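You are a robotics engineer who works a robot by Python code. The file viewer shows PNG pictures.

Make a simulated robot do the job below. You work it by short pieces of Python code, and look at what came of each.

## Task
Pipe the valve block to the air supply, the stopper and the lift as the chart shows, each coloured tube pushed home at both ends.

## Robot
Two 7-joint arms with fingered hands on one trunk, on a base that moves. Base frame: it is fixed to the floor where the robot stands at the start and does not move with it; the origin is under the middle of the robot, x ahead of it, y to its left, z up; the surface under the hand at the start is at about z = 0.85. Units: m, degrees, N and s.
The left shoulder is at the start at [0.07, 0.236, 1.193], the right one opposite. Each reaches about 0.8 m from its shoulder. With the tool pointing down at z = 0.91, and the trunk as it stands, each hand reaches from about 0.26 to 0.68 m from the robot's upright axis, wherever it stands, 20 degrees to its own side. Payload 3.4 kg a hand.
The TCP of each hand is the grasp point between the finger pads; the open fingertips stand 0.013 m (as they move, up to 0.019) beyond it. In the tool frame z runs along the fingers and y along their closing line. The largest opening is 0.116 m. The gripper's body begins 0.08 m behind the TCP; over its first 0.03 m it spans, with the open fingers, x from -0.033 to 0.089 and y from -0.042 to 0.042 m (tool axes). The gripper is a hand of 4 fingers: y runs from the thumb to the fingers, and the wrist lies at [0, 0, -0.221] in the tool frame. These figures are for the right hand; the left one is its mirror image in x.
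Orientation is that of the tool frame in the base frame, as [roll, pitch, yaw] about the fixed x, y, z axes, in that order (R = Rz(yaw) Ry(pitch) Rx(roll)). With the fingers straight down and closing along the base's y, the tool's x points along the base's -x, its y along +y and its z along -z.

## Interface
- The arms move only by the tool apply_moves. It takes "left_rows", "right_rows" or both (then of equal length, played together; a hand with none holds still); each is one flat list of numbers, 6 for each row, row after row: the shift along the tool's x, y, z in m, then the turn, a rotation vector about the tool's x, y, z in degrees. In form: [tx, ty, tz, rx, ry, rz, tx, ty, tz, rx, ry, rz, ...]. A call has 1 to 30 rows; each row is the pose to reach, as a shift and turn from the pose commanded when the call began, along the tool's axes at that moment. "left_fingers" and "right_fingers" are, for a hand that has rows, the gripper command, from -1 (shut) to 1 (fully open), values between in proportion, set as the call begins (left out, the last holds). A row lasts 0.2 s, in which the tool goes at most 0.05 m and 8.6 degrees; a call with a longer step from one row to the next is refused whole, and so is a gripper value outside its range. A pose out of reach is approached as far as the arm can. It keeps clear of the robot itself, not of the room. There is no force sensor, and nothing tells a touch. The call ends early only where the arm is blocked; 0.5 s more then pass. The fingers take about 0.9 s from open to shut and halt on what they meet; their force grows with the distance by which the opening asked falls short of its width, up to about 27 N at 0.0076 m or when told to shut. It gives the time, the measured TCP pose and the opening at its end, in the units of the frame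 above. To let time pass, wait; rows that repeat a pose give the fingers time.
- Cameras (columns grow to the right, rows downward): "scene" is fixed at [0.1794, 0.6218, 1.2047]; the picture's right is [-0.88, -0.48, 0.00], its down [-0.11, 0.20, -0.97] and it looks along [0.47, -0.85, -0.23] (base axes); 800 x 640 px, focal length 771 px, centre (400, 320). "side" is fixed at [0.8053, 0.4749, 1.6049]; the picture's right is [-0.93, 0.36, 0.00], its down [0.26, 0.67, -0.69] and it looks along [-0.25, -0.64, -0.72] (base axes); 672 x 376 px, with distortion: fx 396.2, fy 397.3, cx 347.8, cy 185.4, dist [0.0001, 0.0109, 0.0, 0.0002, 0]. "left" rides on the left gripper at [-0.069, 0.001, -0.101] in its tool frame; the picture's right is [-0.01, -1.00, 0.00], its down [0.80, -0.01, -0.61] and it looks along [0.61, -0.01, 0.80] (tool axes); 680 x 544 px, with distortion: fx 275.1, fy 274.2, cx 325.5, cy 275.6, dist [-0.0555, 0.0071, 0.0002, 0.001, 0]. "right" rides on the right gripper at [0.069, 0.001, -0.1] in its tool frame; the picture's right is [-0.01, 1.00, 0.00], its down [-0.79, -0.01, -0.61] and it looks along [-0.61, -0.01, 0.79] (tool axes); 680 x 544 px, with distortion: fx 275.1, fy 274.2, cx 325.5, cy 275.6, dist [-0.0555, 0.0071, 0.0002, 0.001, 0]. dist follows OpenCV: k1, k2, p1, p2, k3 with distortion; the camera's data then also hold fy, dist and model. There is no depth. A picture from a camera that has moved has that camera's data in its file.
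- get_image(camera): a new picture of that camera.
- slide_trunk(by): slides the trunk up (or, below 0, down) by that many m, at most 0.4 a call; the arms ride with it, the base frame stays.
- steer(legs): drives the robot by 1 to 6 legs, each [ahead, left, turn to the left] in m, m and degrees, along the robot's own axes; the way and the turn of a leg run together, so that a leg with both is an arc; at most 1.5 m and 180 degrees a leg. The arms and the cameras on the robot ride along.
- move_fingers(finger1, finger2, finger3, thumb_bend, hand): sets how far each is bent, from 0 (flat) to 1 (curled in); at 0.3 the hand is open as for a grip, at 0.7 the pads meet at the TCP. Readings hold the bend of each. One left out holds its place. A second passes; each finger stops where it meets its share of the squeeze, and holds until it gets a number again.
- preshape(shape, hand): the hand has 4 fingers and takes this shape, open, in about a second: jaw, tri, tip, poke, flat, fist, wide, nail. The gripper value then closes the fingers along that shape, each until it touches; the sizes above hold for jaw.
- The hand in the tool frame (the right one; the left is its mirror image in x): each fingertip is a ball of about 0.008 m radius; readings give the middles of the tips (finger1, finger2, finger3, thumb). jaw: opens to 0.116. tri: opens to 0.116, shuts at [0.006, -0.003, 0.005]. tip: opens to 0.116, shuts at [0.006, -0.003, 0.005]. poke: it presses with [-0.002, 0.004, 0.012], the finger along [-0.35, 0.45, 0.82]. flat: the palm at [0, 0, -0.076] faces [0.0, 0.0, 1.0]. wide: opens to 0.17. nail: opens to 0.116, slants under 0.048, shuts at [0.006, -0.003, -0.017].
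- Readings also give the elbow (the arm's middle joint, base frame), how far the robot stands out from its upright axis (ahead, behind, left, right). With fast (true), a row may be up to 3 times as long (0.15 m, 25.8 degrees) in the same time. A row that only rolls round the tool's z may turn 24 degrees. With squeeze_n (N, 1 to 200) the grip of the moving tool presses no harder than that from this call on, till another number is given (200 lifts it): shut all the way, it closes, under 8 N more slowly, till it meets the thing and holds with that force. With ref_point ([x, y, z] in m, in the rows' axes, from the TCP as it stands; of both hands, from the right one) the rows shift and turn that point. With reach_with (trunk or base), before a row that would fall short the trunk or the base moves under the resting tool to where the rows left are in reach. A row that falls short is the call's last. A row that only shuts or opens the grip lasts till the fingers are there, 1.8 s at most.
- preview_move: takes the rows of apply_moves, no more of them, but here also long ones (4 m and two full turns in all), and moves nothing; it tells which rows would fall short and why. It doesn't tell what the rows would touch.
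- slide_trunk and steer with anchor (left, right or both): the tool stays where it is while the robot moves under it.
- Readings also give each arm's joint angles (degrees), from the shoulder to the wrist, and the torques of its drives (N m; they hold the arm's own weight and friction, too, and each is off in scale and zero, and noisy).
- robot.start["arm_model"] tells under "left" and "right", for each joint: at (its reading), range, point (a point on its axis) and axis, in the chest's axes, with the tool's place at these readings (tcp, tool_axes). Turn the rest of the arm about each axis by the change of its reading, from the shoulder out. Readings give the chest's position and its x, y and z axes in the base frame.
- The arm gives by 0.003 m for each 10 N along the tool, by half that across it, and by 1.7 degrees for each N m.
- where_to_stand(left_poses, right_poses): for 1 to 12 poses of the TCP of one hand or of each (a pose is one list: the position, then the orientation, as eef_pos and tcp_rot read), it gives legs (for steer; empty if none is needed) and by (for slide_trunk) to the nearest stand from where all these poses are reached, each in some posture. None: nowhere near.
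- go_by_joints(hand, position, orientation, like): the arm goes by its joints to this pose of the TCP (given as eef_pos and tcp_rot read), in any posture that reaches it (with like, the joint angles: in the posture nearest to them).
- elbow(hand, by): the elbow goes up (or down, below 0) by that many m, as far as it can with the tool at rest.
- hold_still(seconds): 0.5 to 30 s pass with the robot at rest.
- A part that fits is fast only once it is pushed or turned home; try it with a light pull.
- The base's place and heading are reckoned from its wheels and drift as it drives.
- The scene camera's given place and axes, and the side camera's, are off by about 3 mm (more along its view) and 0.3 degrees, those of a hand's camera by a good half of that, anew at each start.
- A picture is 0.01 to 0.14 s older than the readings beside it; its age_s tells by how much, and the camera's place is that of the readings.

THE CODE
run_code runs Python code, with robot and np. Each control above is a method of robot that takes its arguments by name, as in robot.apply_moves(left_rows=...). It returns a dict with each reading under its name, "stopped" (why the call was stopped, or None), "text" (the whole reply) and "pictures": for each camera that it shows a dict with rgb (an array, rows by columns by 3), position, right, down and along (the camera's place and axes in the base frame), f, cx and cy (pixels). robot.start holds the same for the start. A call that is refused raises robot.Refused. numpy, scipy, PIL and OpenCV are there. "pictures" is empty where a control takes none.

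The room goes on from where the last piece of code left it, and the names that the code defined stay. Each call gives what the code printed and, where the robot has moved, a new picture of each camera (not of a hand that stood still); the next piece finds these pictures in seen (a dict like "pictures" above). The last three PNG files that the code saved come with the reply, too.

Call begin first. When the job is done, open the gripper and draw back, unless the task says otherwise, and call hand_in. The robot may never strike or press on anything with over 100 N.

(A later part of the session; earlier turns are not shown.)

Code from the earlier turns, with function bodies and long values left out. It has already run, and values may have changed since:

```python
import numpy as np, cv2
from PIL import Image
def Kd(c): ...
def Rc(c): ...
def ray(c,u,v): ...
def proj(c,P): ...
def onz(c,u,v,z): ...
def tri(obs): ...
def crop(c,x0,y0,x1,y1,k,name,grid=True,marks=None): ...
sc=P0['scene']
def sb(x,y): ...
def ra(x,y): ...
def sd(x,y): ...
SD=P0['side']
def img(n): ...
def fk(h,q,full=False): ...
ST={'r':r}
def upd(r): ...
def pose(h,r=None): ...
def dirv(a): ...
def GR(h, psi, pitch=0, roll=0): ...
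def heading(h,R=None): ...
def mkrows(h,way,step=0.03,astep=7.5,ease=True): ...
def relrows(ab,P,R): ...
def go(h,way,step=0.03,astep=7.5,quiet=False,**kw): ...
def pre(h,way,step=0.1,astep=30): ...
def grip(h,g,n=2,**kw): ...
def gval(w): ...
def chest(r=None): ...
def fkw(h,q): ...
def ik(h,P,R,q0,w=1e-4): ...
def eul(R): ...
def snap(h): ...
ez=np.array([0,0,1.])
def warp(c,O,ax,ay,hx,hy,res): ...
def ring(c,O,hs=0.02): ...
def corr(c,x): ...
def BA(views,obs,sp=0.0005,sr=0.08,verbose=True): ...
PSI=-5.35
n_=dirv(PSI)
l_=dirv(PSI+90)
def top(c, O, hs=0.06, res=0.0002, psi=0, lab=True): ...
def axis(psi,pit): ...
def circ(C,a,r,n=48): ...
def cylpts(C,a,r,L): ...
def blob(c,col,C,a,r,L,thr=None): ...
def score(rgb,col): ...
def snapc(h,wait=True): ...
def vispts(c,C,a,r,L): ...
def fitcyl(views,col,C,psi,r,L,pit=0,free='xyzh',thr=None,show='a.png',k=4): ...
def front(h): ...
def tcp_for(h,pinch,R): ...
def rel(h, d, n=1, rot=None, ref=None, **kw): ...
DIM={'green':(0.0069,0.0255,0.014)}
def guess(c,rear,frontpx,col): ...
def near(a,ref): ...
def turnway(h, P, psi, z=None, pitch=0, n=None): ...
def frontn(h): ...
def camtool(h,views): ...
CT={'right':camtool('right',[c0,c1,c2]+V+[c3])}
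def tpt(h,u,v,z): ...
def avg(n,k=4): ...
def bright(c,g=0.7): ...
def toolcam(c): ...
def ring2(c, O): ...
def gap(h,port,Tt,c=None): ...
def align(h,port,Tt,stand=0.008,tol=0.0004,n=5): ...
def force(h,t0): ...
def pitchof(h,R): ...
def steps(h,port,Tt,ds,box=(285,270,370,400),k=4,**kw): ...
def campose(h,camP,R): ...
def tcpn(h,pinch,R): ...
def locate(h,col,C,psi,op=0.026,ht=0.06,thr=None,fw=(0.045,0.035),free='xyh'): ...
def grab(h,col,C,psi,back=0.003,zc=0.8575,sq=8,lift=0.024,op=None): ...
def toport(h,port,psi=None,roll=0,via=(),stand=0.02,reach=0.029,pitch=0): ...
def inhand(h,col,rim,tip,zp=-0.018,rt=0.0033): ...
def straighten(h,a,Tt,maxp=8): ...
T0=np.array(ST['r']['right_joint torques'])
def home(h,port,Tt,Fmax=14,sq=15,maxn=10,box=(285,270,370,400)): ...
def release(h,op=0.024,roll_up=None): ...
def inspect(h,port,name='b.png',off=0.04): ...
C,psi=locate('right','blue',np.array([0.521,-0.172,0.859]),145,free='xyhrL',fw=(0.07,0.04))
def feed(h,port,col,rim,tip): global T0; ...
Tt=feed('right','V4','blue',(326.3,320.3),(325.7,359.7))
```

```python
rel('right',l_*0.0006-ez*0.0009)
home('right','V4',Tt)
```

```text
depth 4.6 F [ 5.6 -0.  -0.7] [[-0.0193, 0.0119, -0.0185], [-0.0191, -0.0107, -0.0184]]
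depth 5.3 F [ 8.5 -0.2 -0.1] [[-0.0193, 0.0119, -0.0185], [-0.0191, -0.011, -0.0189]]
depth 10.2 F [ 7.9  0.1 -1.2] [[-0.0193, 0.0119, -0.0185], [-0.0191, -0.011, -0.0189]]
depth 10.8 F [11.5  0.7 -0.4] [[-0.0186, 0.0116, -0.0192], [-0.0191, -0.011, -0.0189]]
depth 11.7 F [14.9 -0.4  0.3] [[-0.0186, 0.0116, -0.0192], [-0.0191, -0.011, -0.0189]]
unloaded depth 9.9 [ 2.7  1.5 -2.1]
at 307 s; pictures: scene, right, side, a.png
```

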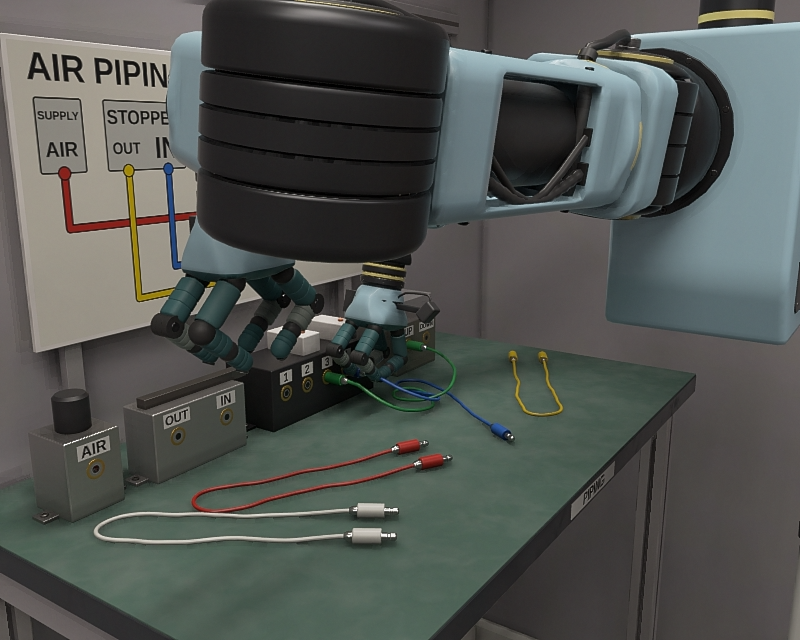

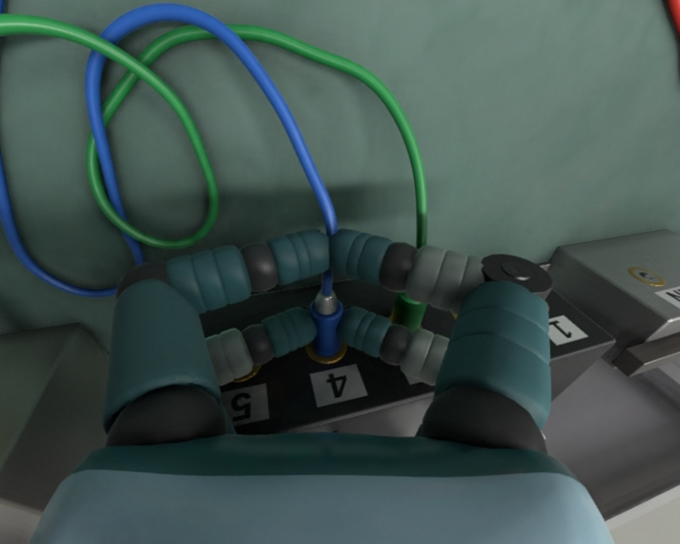

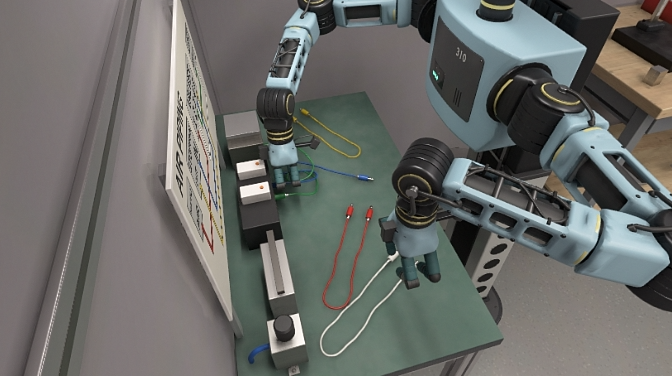

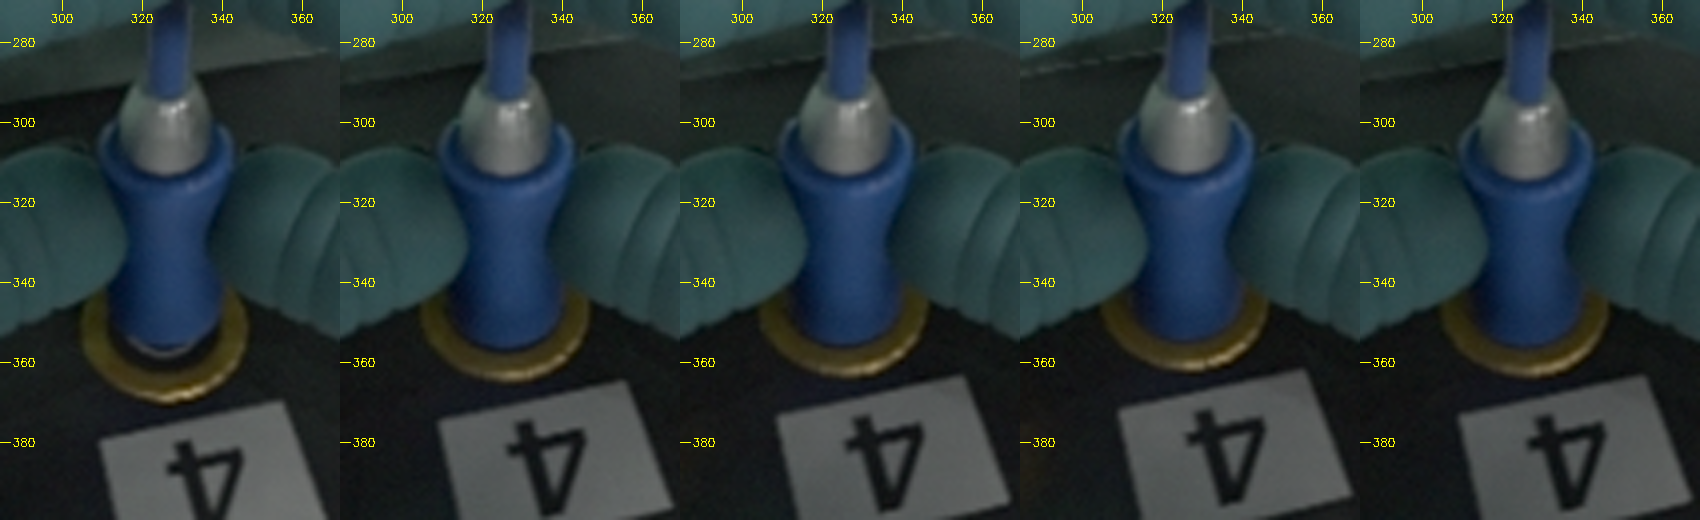

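```python
release('right',op=0.021,roll_up=-pose('right')[1][:,2]);inspect('right','V4')
go('right',[([0.66,-0.33,1.0],None),([0.58,-0.45,1.0],None)],quiet=True)
def scene_guess(col,uv_scene,uv_side):
    P,e=tri([(sc,*uv_scene),(SD,*uv_side)]);return P
a=img('side');b=img('scene')
print(onz(b,498,431,0.858),onz(b,510,437,0.858),onz(a,363,177.5,0.858))
go('left',turnway('left',[0.58,-0.05,0.98],70),quiet=True)
C,psi=locate('left','blue',np.array([0.502,-0.205,0.858]),140)
print(ST['r']['left_joint angles'])
```

```text
[ 0.4954 -0.2018  0.858 ] [ 0.4758 -0.1908  0.858 ] [ 0.4987 -0.2039  0.858 ]
fit C [ 0.4979 -0.2004  0.8578] head 144.3 pitch 0.0 r 6.80 L 26.0 rms 1.13
fit C [ 0.4976 -0.2008  0.8578] head 143.9 pitch 0.0 r 6.80 L 26.0 rms 1.33
fit C [ 0.4978 -0.2006  0.8578] head 144.0 pitch 0.0 r 6.80 L 26.0 rms 1.27
[84.7, 10.7, -101.7, 118.5, 79.2, -81.6, 169.3]
at 323 s; pictures: scene, right, left, side, b.png, f.png
```

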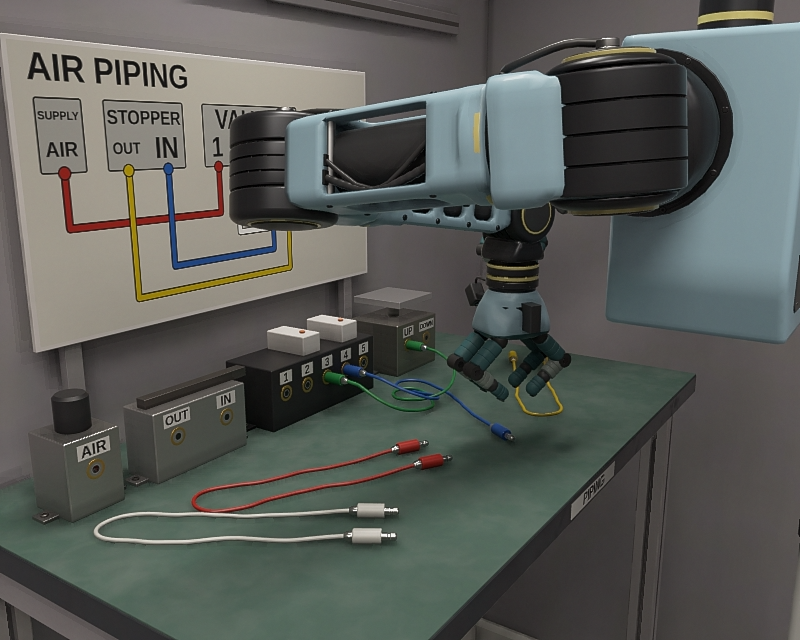

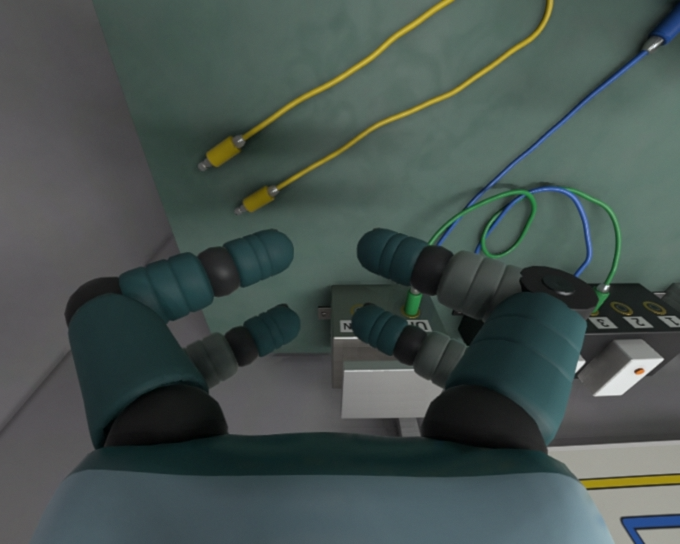

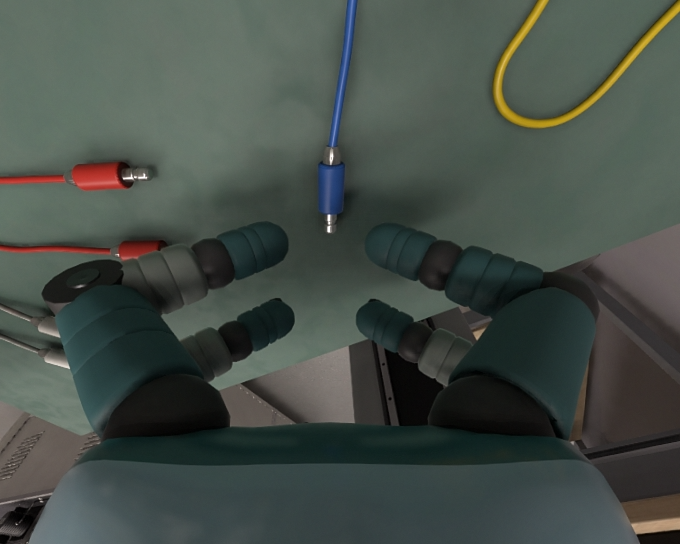

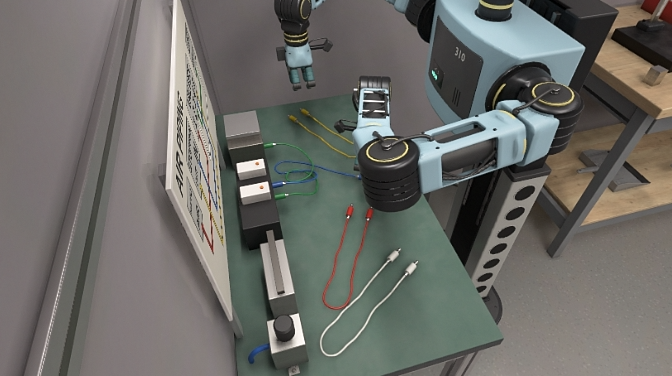

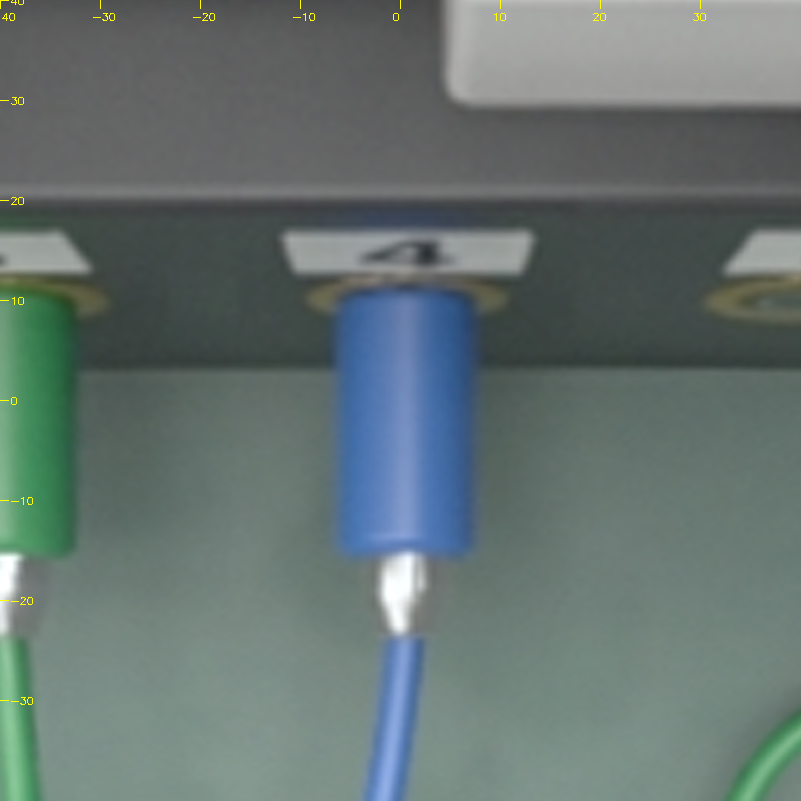

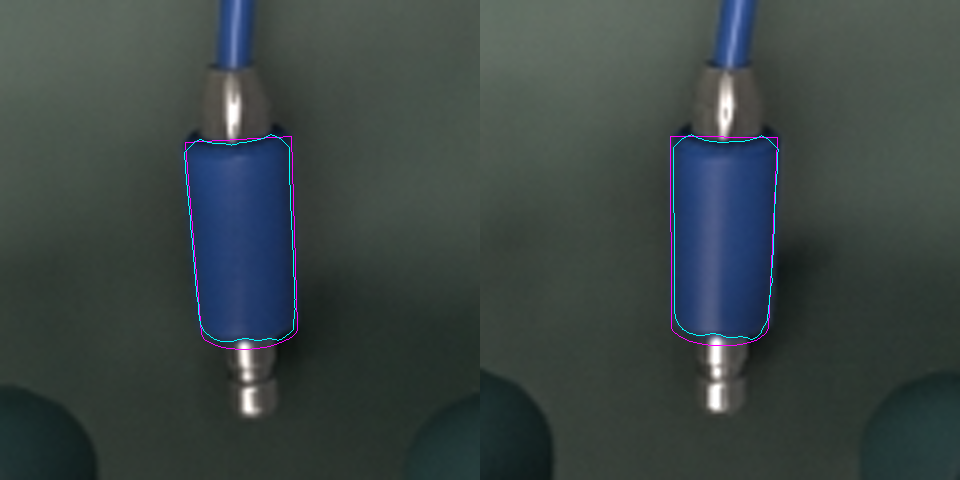

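```python
c0,c1=grab('left','blue',C,psi,back=0.0035,op=0.023,zc=0.8585)
print(proj(CT['left'],ST['r']['left_fingertips']),proj(CT['right'],[[0.0192, 0.0079, -0.017], [-0.0194, 0.0131, -0.0179], [-0.019, -0.0124, -0.0182], [0.0194, -0.0059, -0.0171]]))
```

```text
down [ 0.5144 -0.2129  0.8412] [-0.2 -0.4 -6.9]
[[-0.0188, 0.0107, -0.0175], [0.0191, 0.0133, -0.0177], [0.0189, -0.013, -0.0185], [-0.0188, -0.0075, -0.0171]]
[[-0.0189, 0.008, -0.0175], [0.0193, 0.012, -0.0175], [0.0188, -0.0116, -0.018], [-0.0185, -0.0059, -0.0178]]
[[301.967  244.6235]
 [296.4083 320.4378]
 [351.0112 320.9094]
 [341.8138 246.3977]] [[347.1165 247.754 ]
 [355.3847 324.8985]
 [296.4607 324.844 ]
 [307.694  247.5257]]
at 329 s; pictures: scene, left, side, a.png
```

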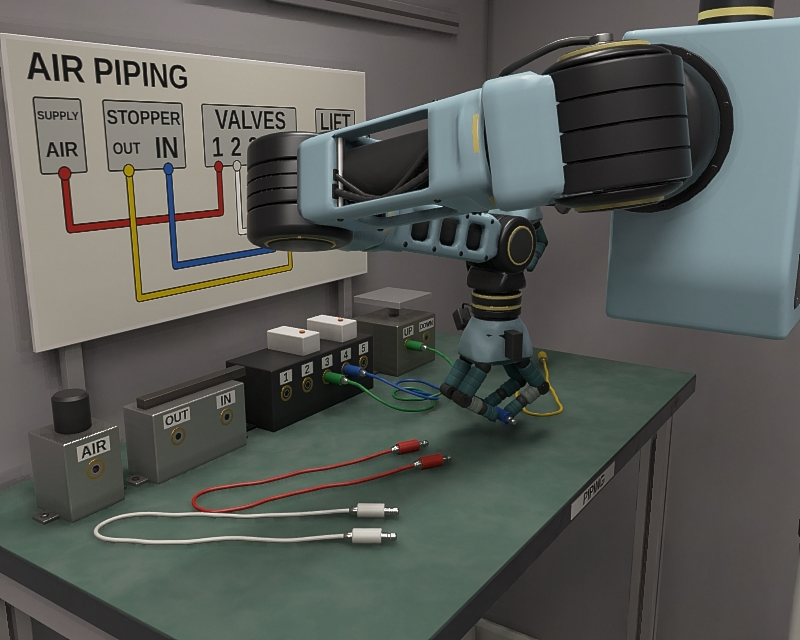

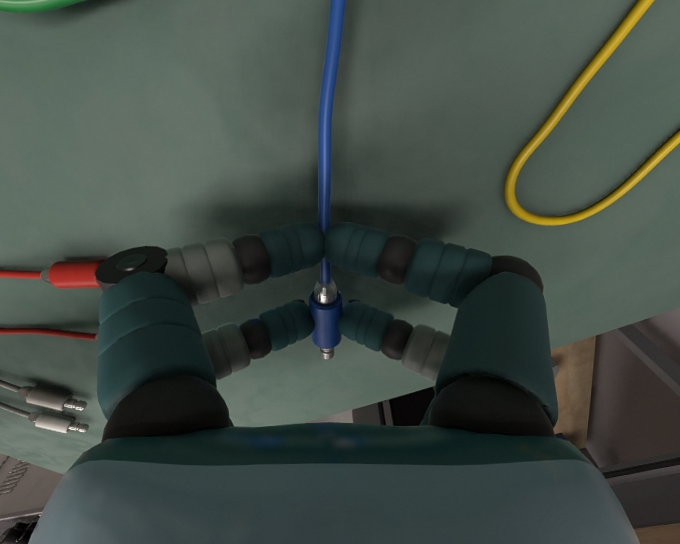

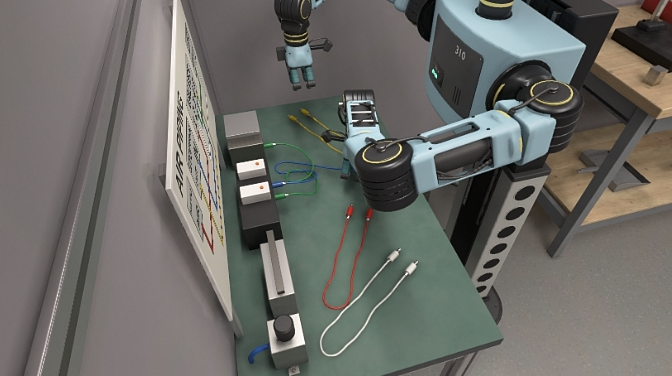

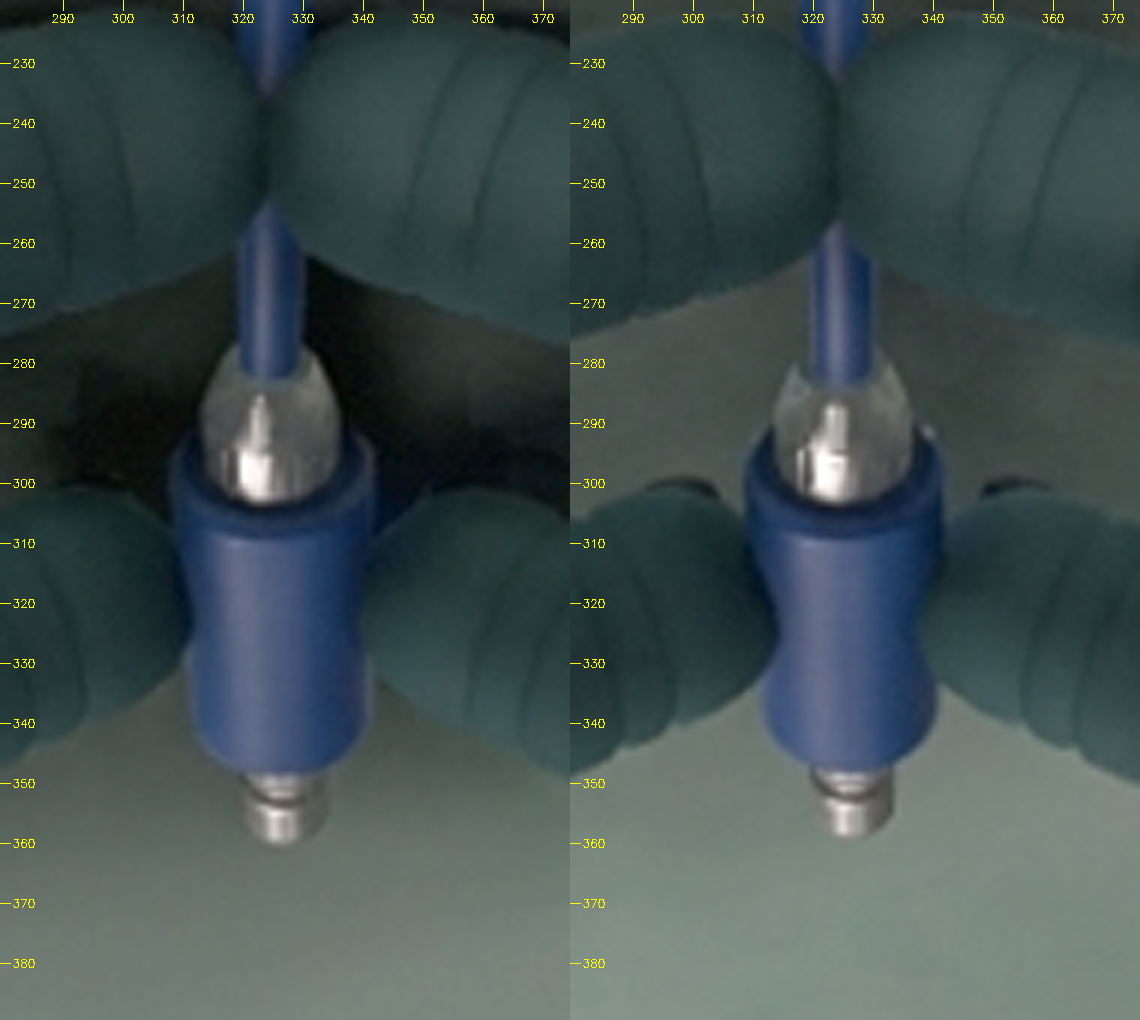

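```python
T0=np.array(ST['r']['left_joint torques'])
go('left',turnway('left',[0.55,-0.14,0.895],110),step=0.01,astep=5)
a=img('scene')
go('left',turnway('left',[0.61,-0.07,0.895],60),step=0.01,astep=5)
b=img('scene');print(ST['r']['left_fingertips'])
Image.fromarray(np.hstack([crop(x,260,310,520,470,3,None) for x in (a,b)])).save('a.png')
```

```text
left at [ 0.5505 -0.1396  0.8935] err mm [ 0.5  0.4 -1.5] deg 0.37 q [87.6, 23.3, -105.8, 117.7, 79.9, -76.5, 122.0]
left at [ 0.6099 -0.0708  0.8959] err mm [-0.1 -0.8  0.9] deg 0.36 q [91.1, 37.7, -108.6, 116.9, 82.4, -73.4, 56.4]
[[-0.0189, 0.008, -0.0175], [0.0193, 0.012, -0.0175], [0.0188, -0.0116, -0.018], [-0.0185, -0.0059, -0.0178]]
at 334 s; pictures: scene, left, side, a.png
```

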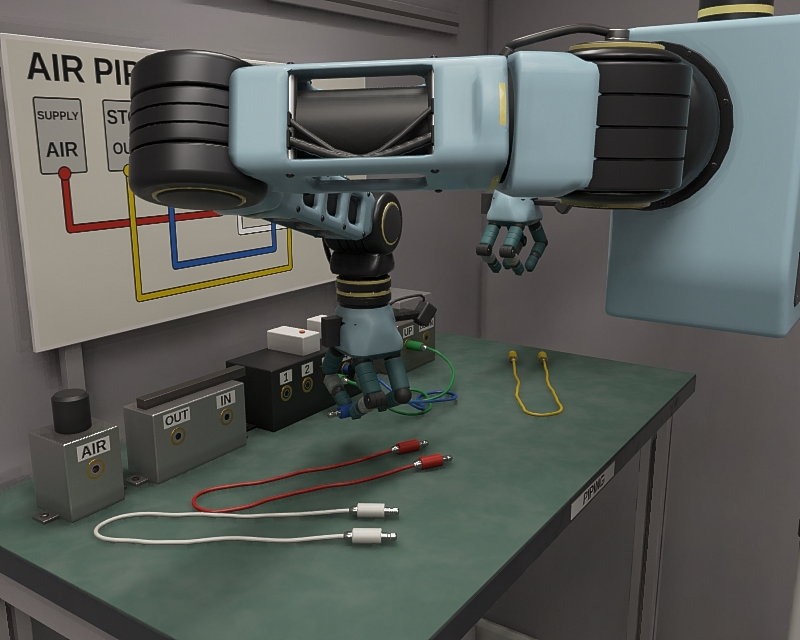

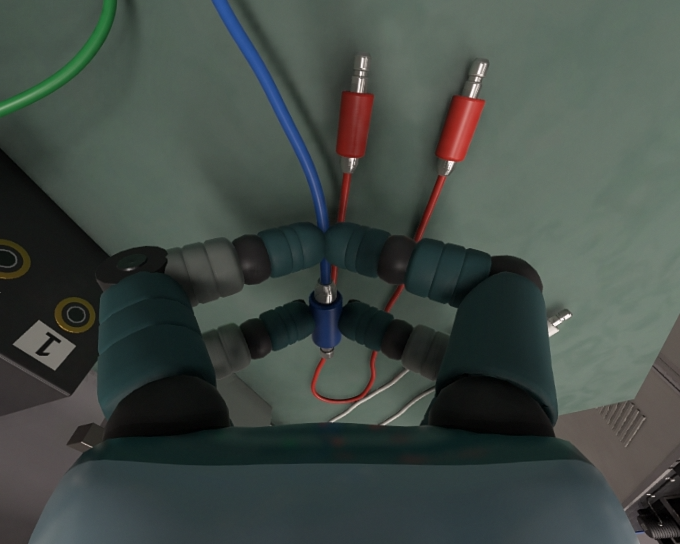

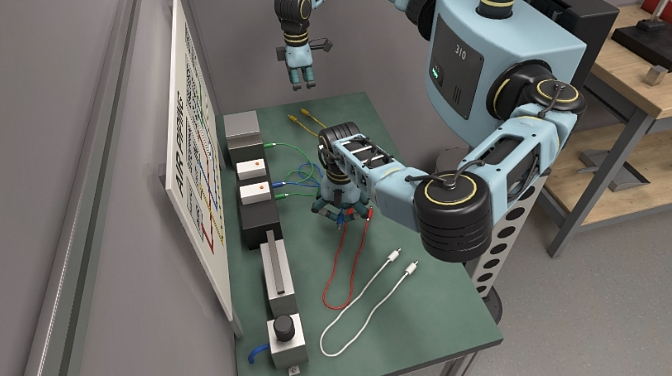

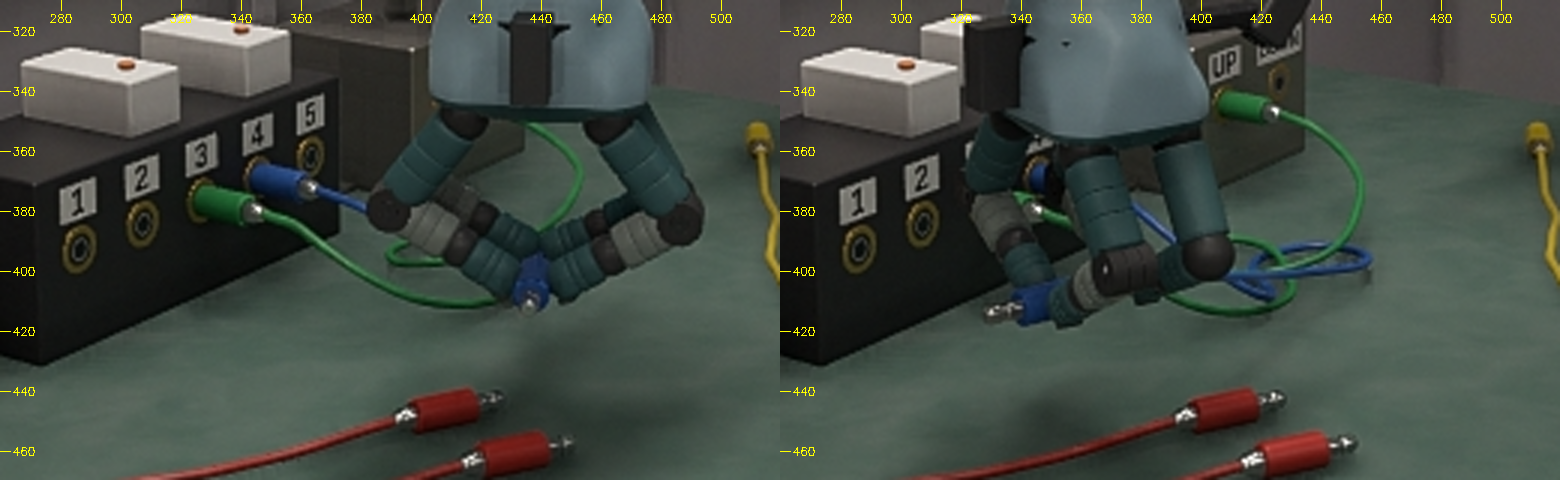

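```python
go('right',turnway('right',[0.63,-0.37,0.99],40),quiet=True)
a=snapc('right')
go('left',turnway('left',[0.65,-0.02,0.89],25),step=0.01,astep=5)
b=snapc('right')
Image.fromarray(np.hstack([top(x,[0.64,-0.24,0.86],hs=0.15,res=0.0004,psi=PSI) for x in (a,b)])).save('a.png')
```

```text
left at [ 0.6488 -0.0197  0.8914] err mm [-1.2  0.3  1.4] deg 0.24 q [92.5, 45.3, -110.4, 113.1, 83.9, -72.0, 9.5]
at 340 s; pictures: scene, right, left, side, a.png
```

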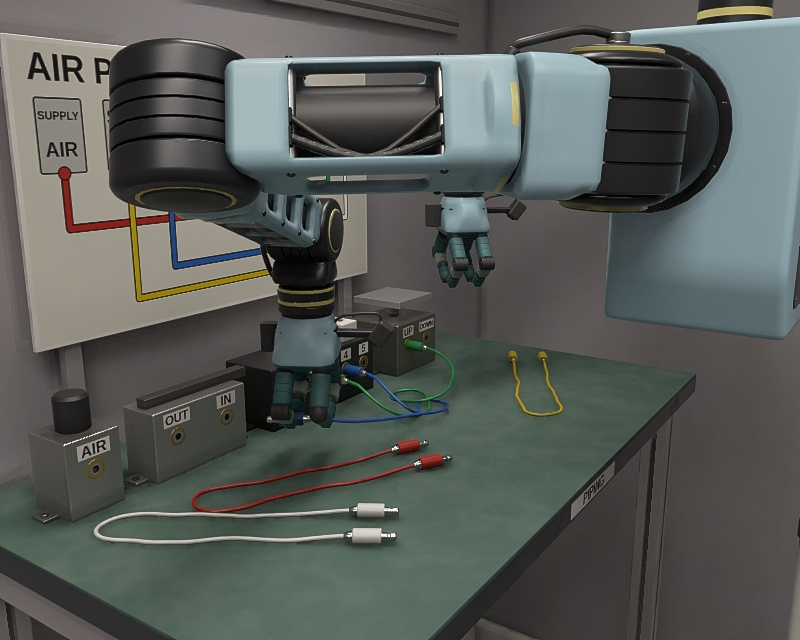

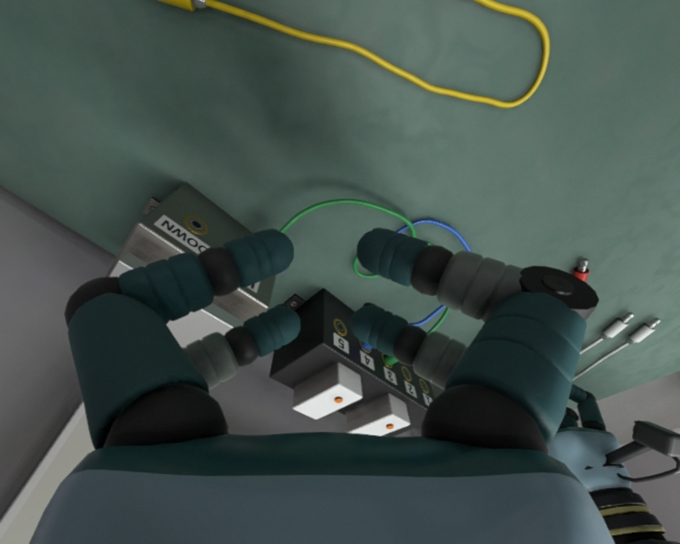

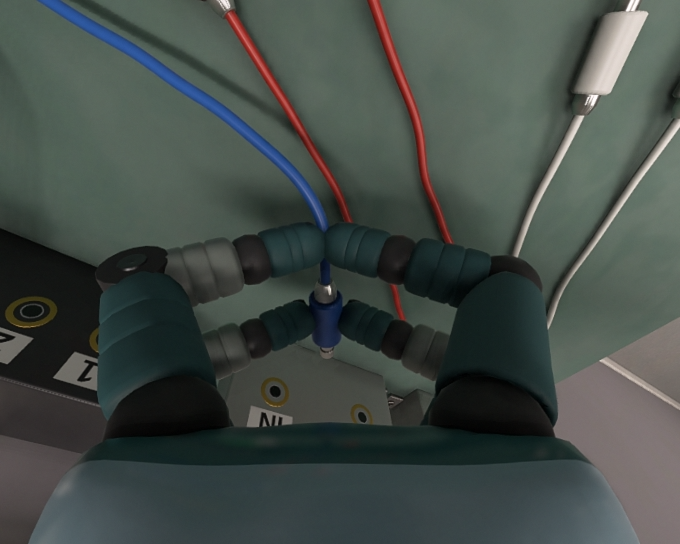

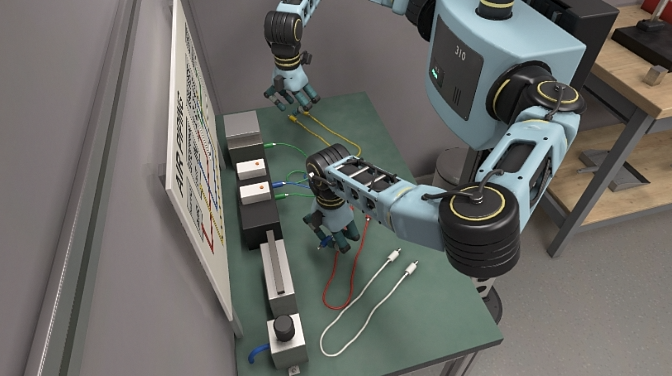

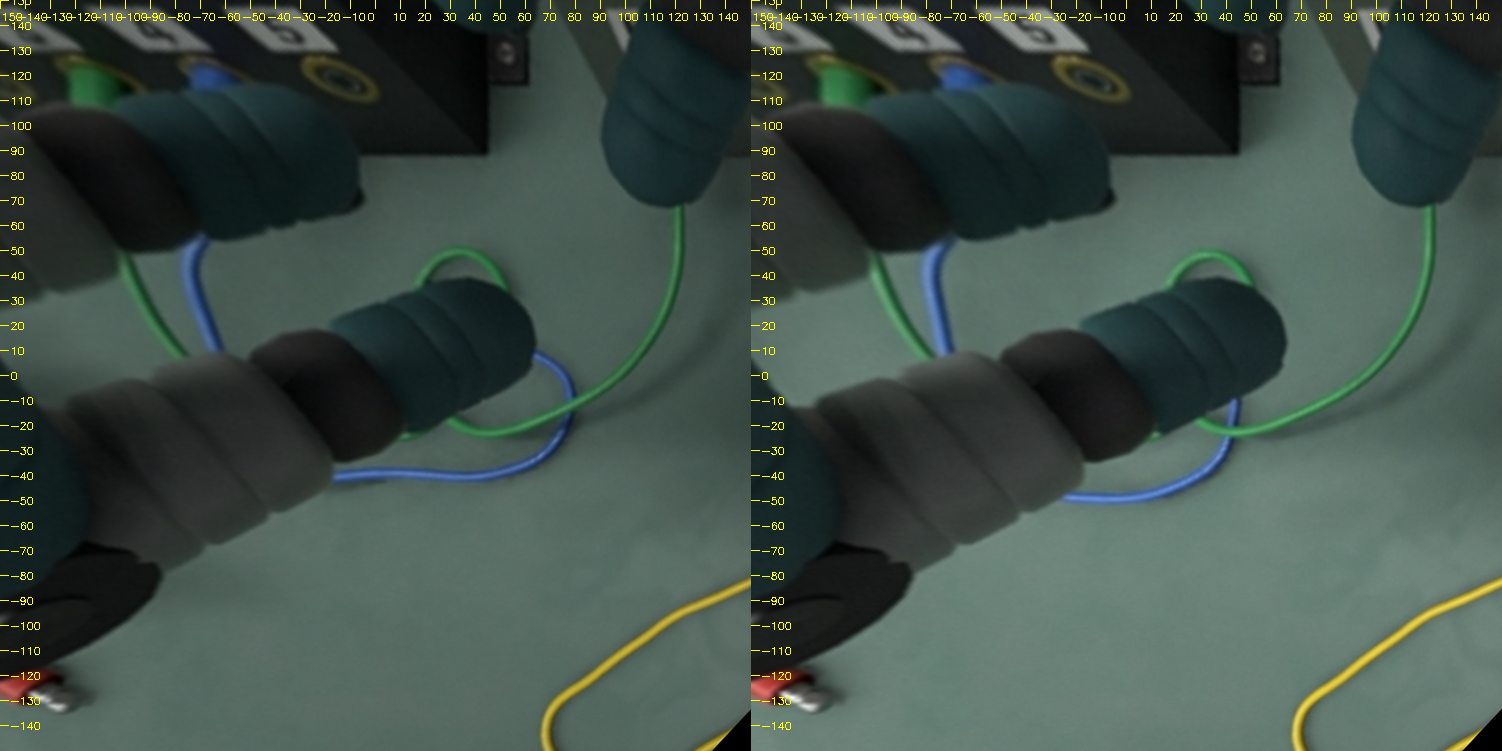

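```python
c=toport('left','IN')
```

```text
left at [0.6865 0.     0.8782] err mm [ 0.5458 -0.2309 -0.2157] deg 0.25 q [90.7, 44.8, -110.9, 104.2, 84.9, -70.1, -29.2]
[[-0.0189, 0.008, -0.0175], [0.0193, 0.012, -0.0175], [0.0188, -0.0116, -0.018], [-0.0188, -0.005, -0.0164]]
at 343 s; pictures: scene, left, side, a.png
```

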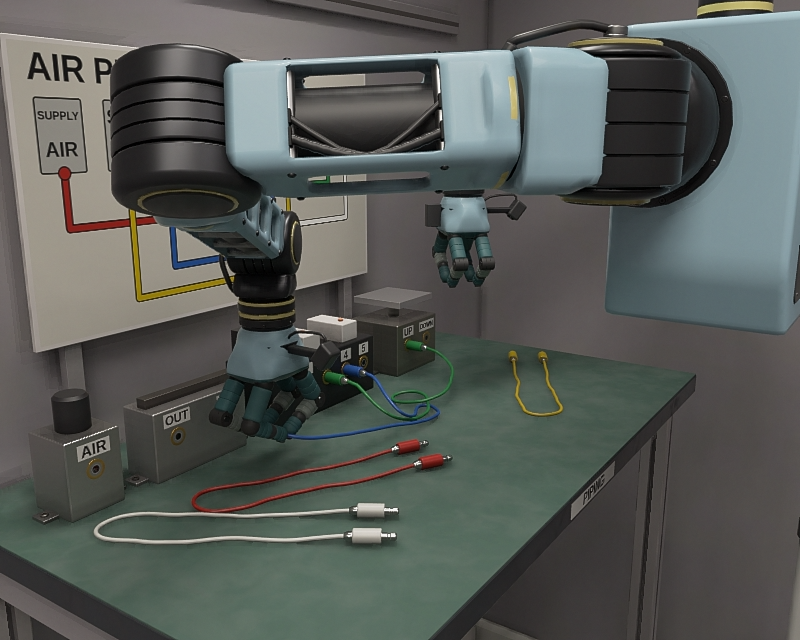

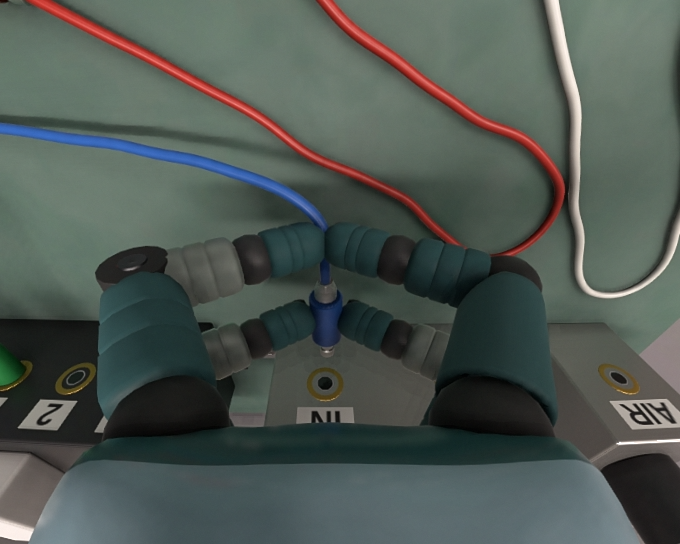

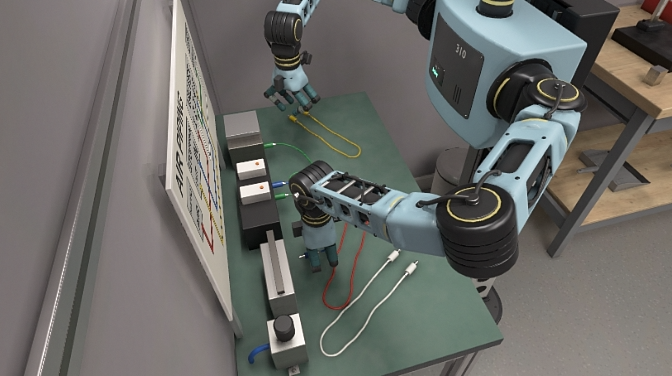

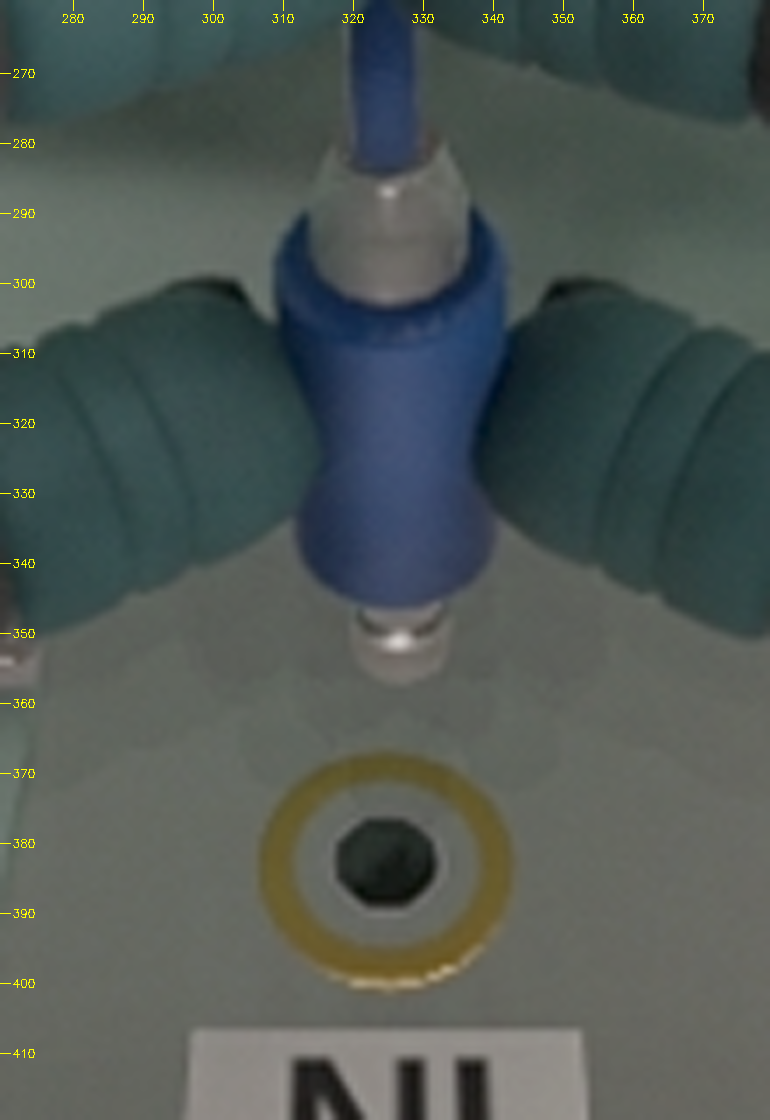

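```python
def feed(h,port,col,rim,tip,zp=-0.018):
    global T0
    Tt,a=inhand(h,col,rim,tip,zp)
    straighten(h,a,Tt)
    d,c=align(h,port,Tt,stand=0.009,tol=0.0008,n=3)
    d,c,_=gap(h,port,Tt)
    T0=np.array(ST['r'][h+'_joint torques']);T=[]
    for s_ in [0.004,0.003,0.003,0.003]:
        cor=(d-n_*(d@n_))*0.55
        rel(h,n_*s_+np.clip(cor,-0.0012,0.0012));d,c,_=gap(h,port,Tt);print('   F',force(h,T0).round(1),ST['r'][h+'_fingertips'][1:3])
        T.append(crop(bright(c),285,270,370,400,5,None))
    Image.fromarray(np.hstack(T)).save('a.png')
    return Tt
Tt=feed('left','IN','blue',(325.4,308.8),(326.6,350.3))
```

```text
pinch 14.9 mm before rear, pitch -3.1, side -1.5 deg, tipball [ 0.0408 -0.0014 -0.0168]
turning by [-0.2817 -3.0084 -1.4385]
IN: port-tipball n 26.4 l -0.9 z 1.7 | ring vs map l 0.3 z -0.2 (score 0.98) head -6.7
IN: port-tipball n 9.0 l 0.8 z 0.4 | ring vs map l 0.9 z 0.0 (score 0.98) head -6.8
IN: port-tipball n 9.6 l -0.1 z 0.1 | ring vs map l 0.5 z 1.9 (score 0.98) head -6.7
IN: port-tipball n 9.6 l -0.1 z 0.1 | ring vs map l 0.5 z 1.9 (score 0.98) head -6.7
IN: port-tipball n 4.8 l -0.2 z 0.5 | ring vs map l 0.5 z 0.3 (score 0.97) head -6.8
   F [0.5 0.4 0.2] [[0.0193, 0.012, -0.0175], [0.0188, -0.0116, -0.018]]
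IN: port-tipball n 4.2 l -0.2 z -0.6 | ring vs map l 0.9 z 0.3 (score 0.96) head -6.6
   F [ 3.6 -0.1 -1. ] [[0.0193, 0.012, -0.0175], [0.0188, -0.0116, -0.018]]
IN: port-tipball n 4.9 l 0.4 z -1.2 | ring vs map l 0.8 z -0.5 (score 0.96) head -6.7
   F [10.  -0.  -0.1] [[0.0193, 0.012, -0.0175], [0.0188, -0.0116, -0.018]]
IN: port-tipball n 2.1 l 0.3 z -0.6 | ring vs map l -0.9 z 1.0 (score 0.96) head -6.8
   F [14.9  0.6 -1.3] [[0.0193, 0.012, -0.0175], [0.0188, -0.0116, -0.018]]
at 356 s; pictures: scene, left, side, a.png
```

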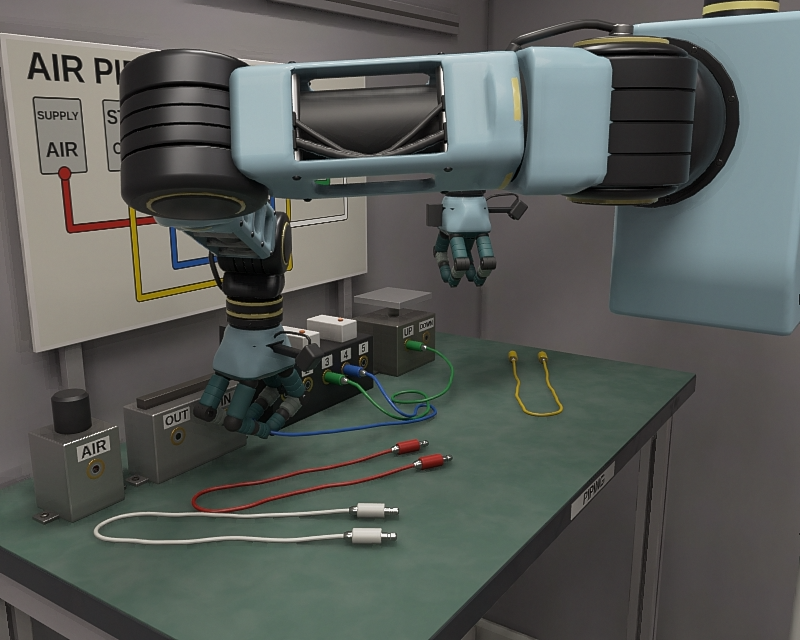

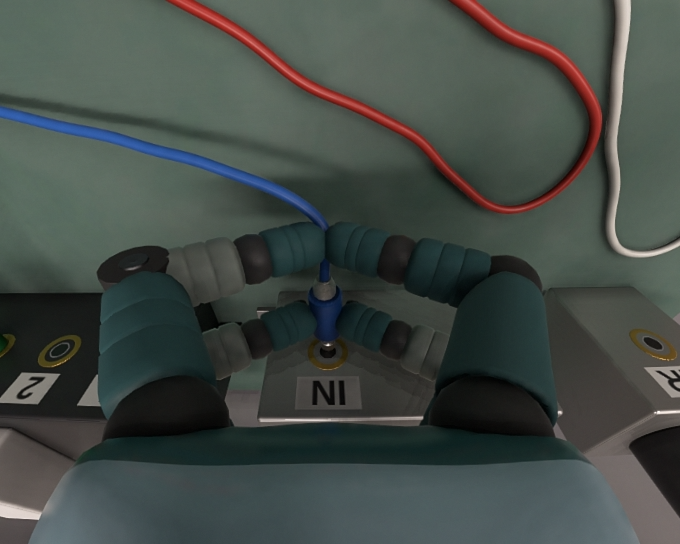

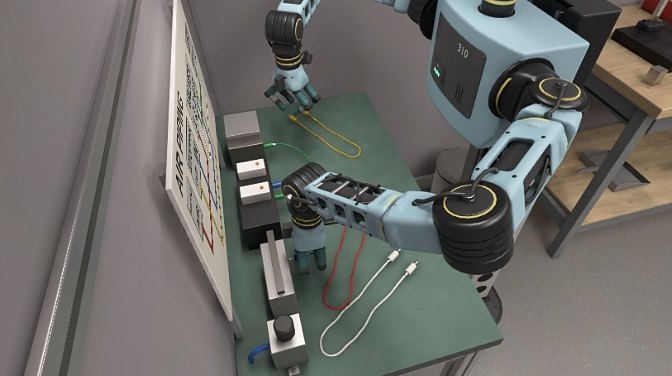

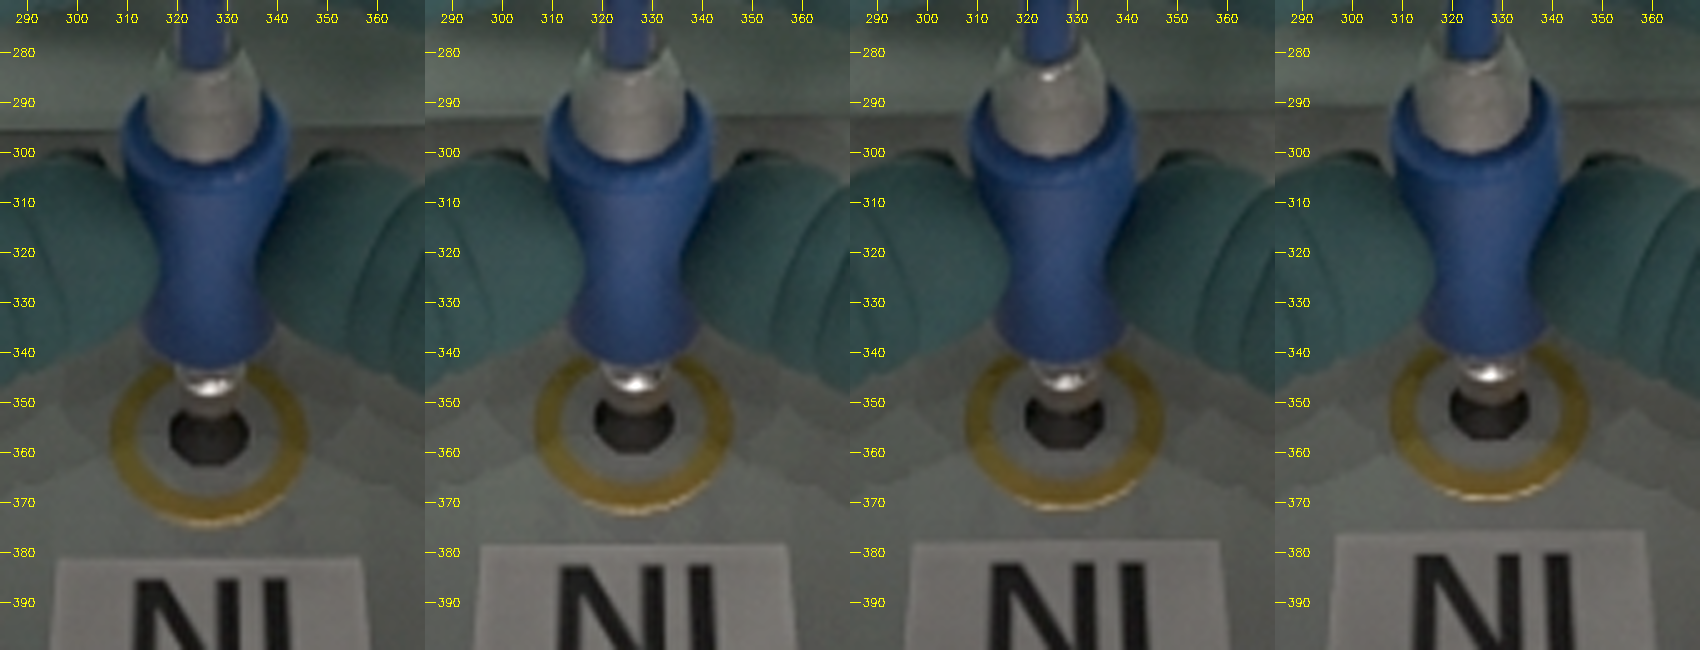

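```python
rel('left',-n_*0.014,n=2)
c=snapc('left');print(ST['r']['left_fingertips'],force('left',T0))
crop(bright(c),270,260,380,420,7,'a.png');
```

```text
[[-0.0188, 0.0067, -0.0176], [0.0193, 0.012, -0.0175], [0.0188, -0.0116, -0.018], [-0.0189, -0.0058, -0.0172]] [ 0.2926  0.2555 -0.5292]
at 358 s; pictures: scene, left, side, a.png
```

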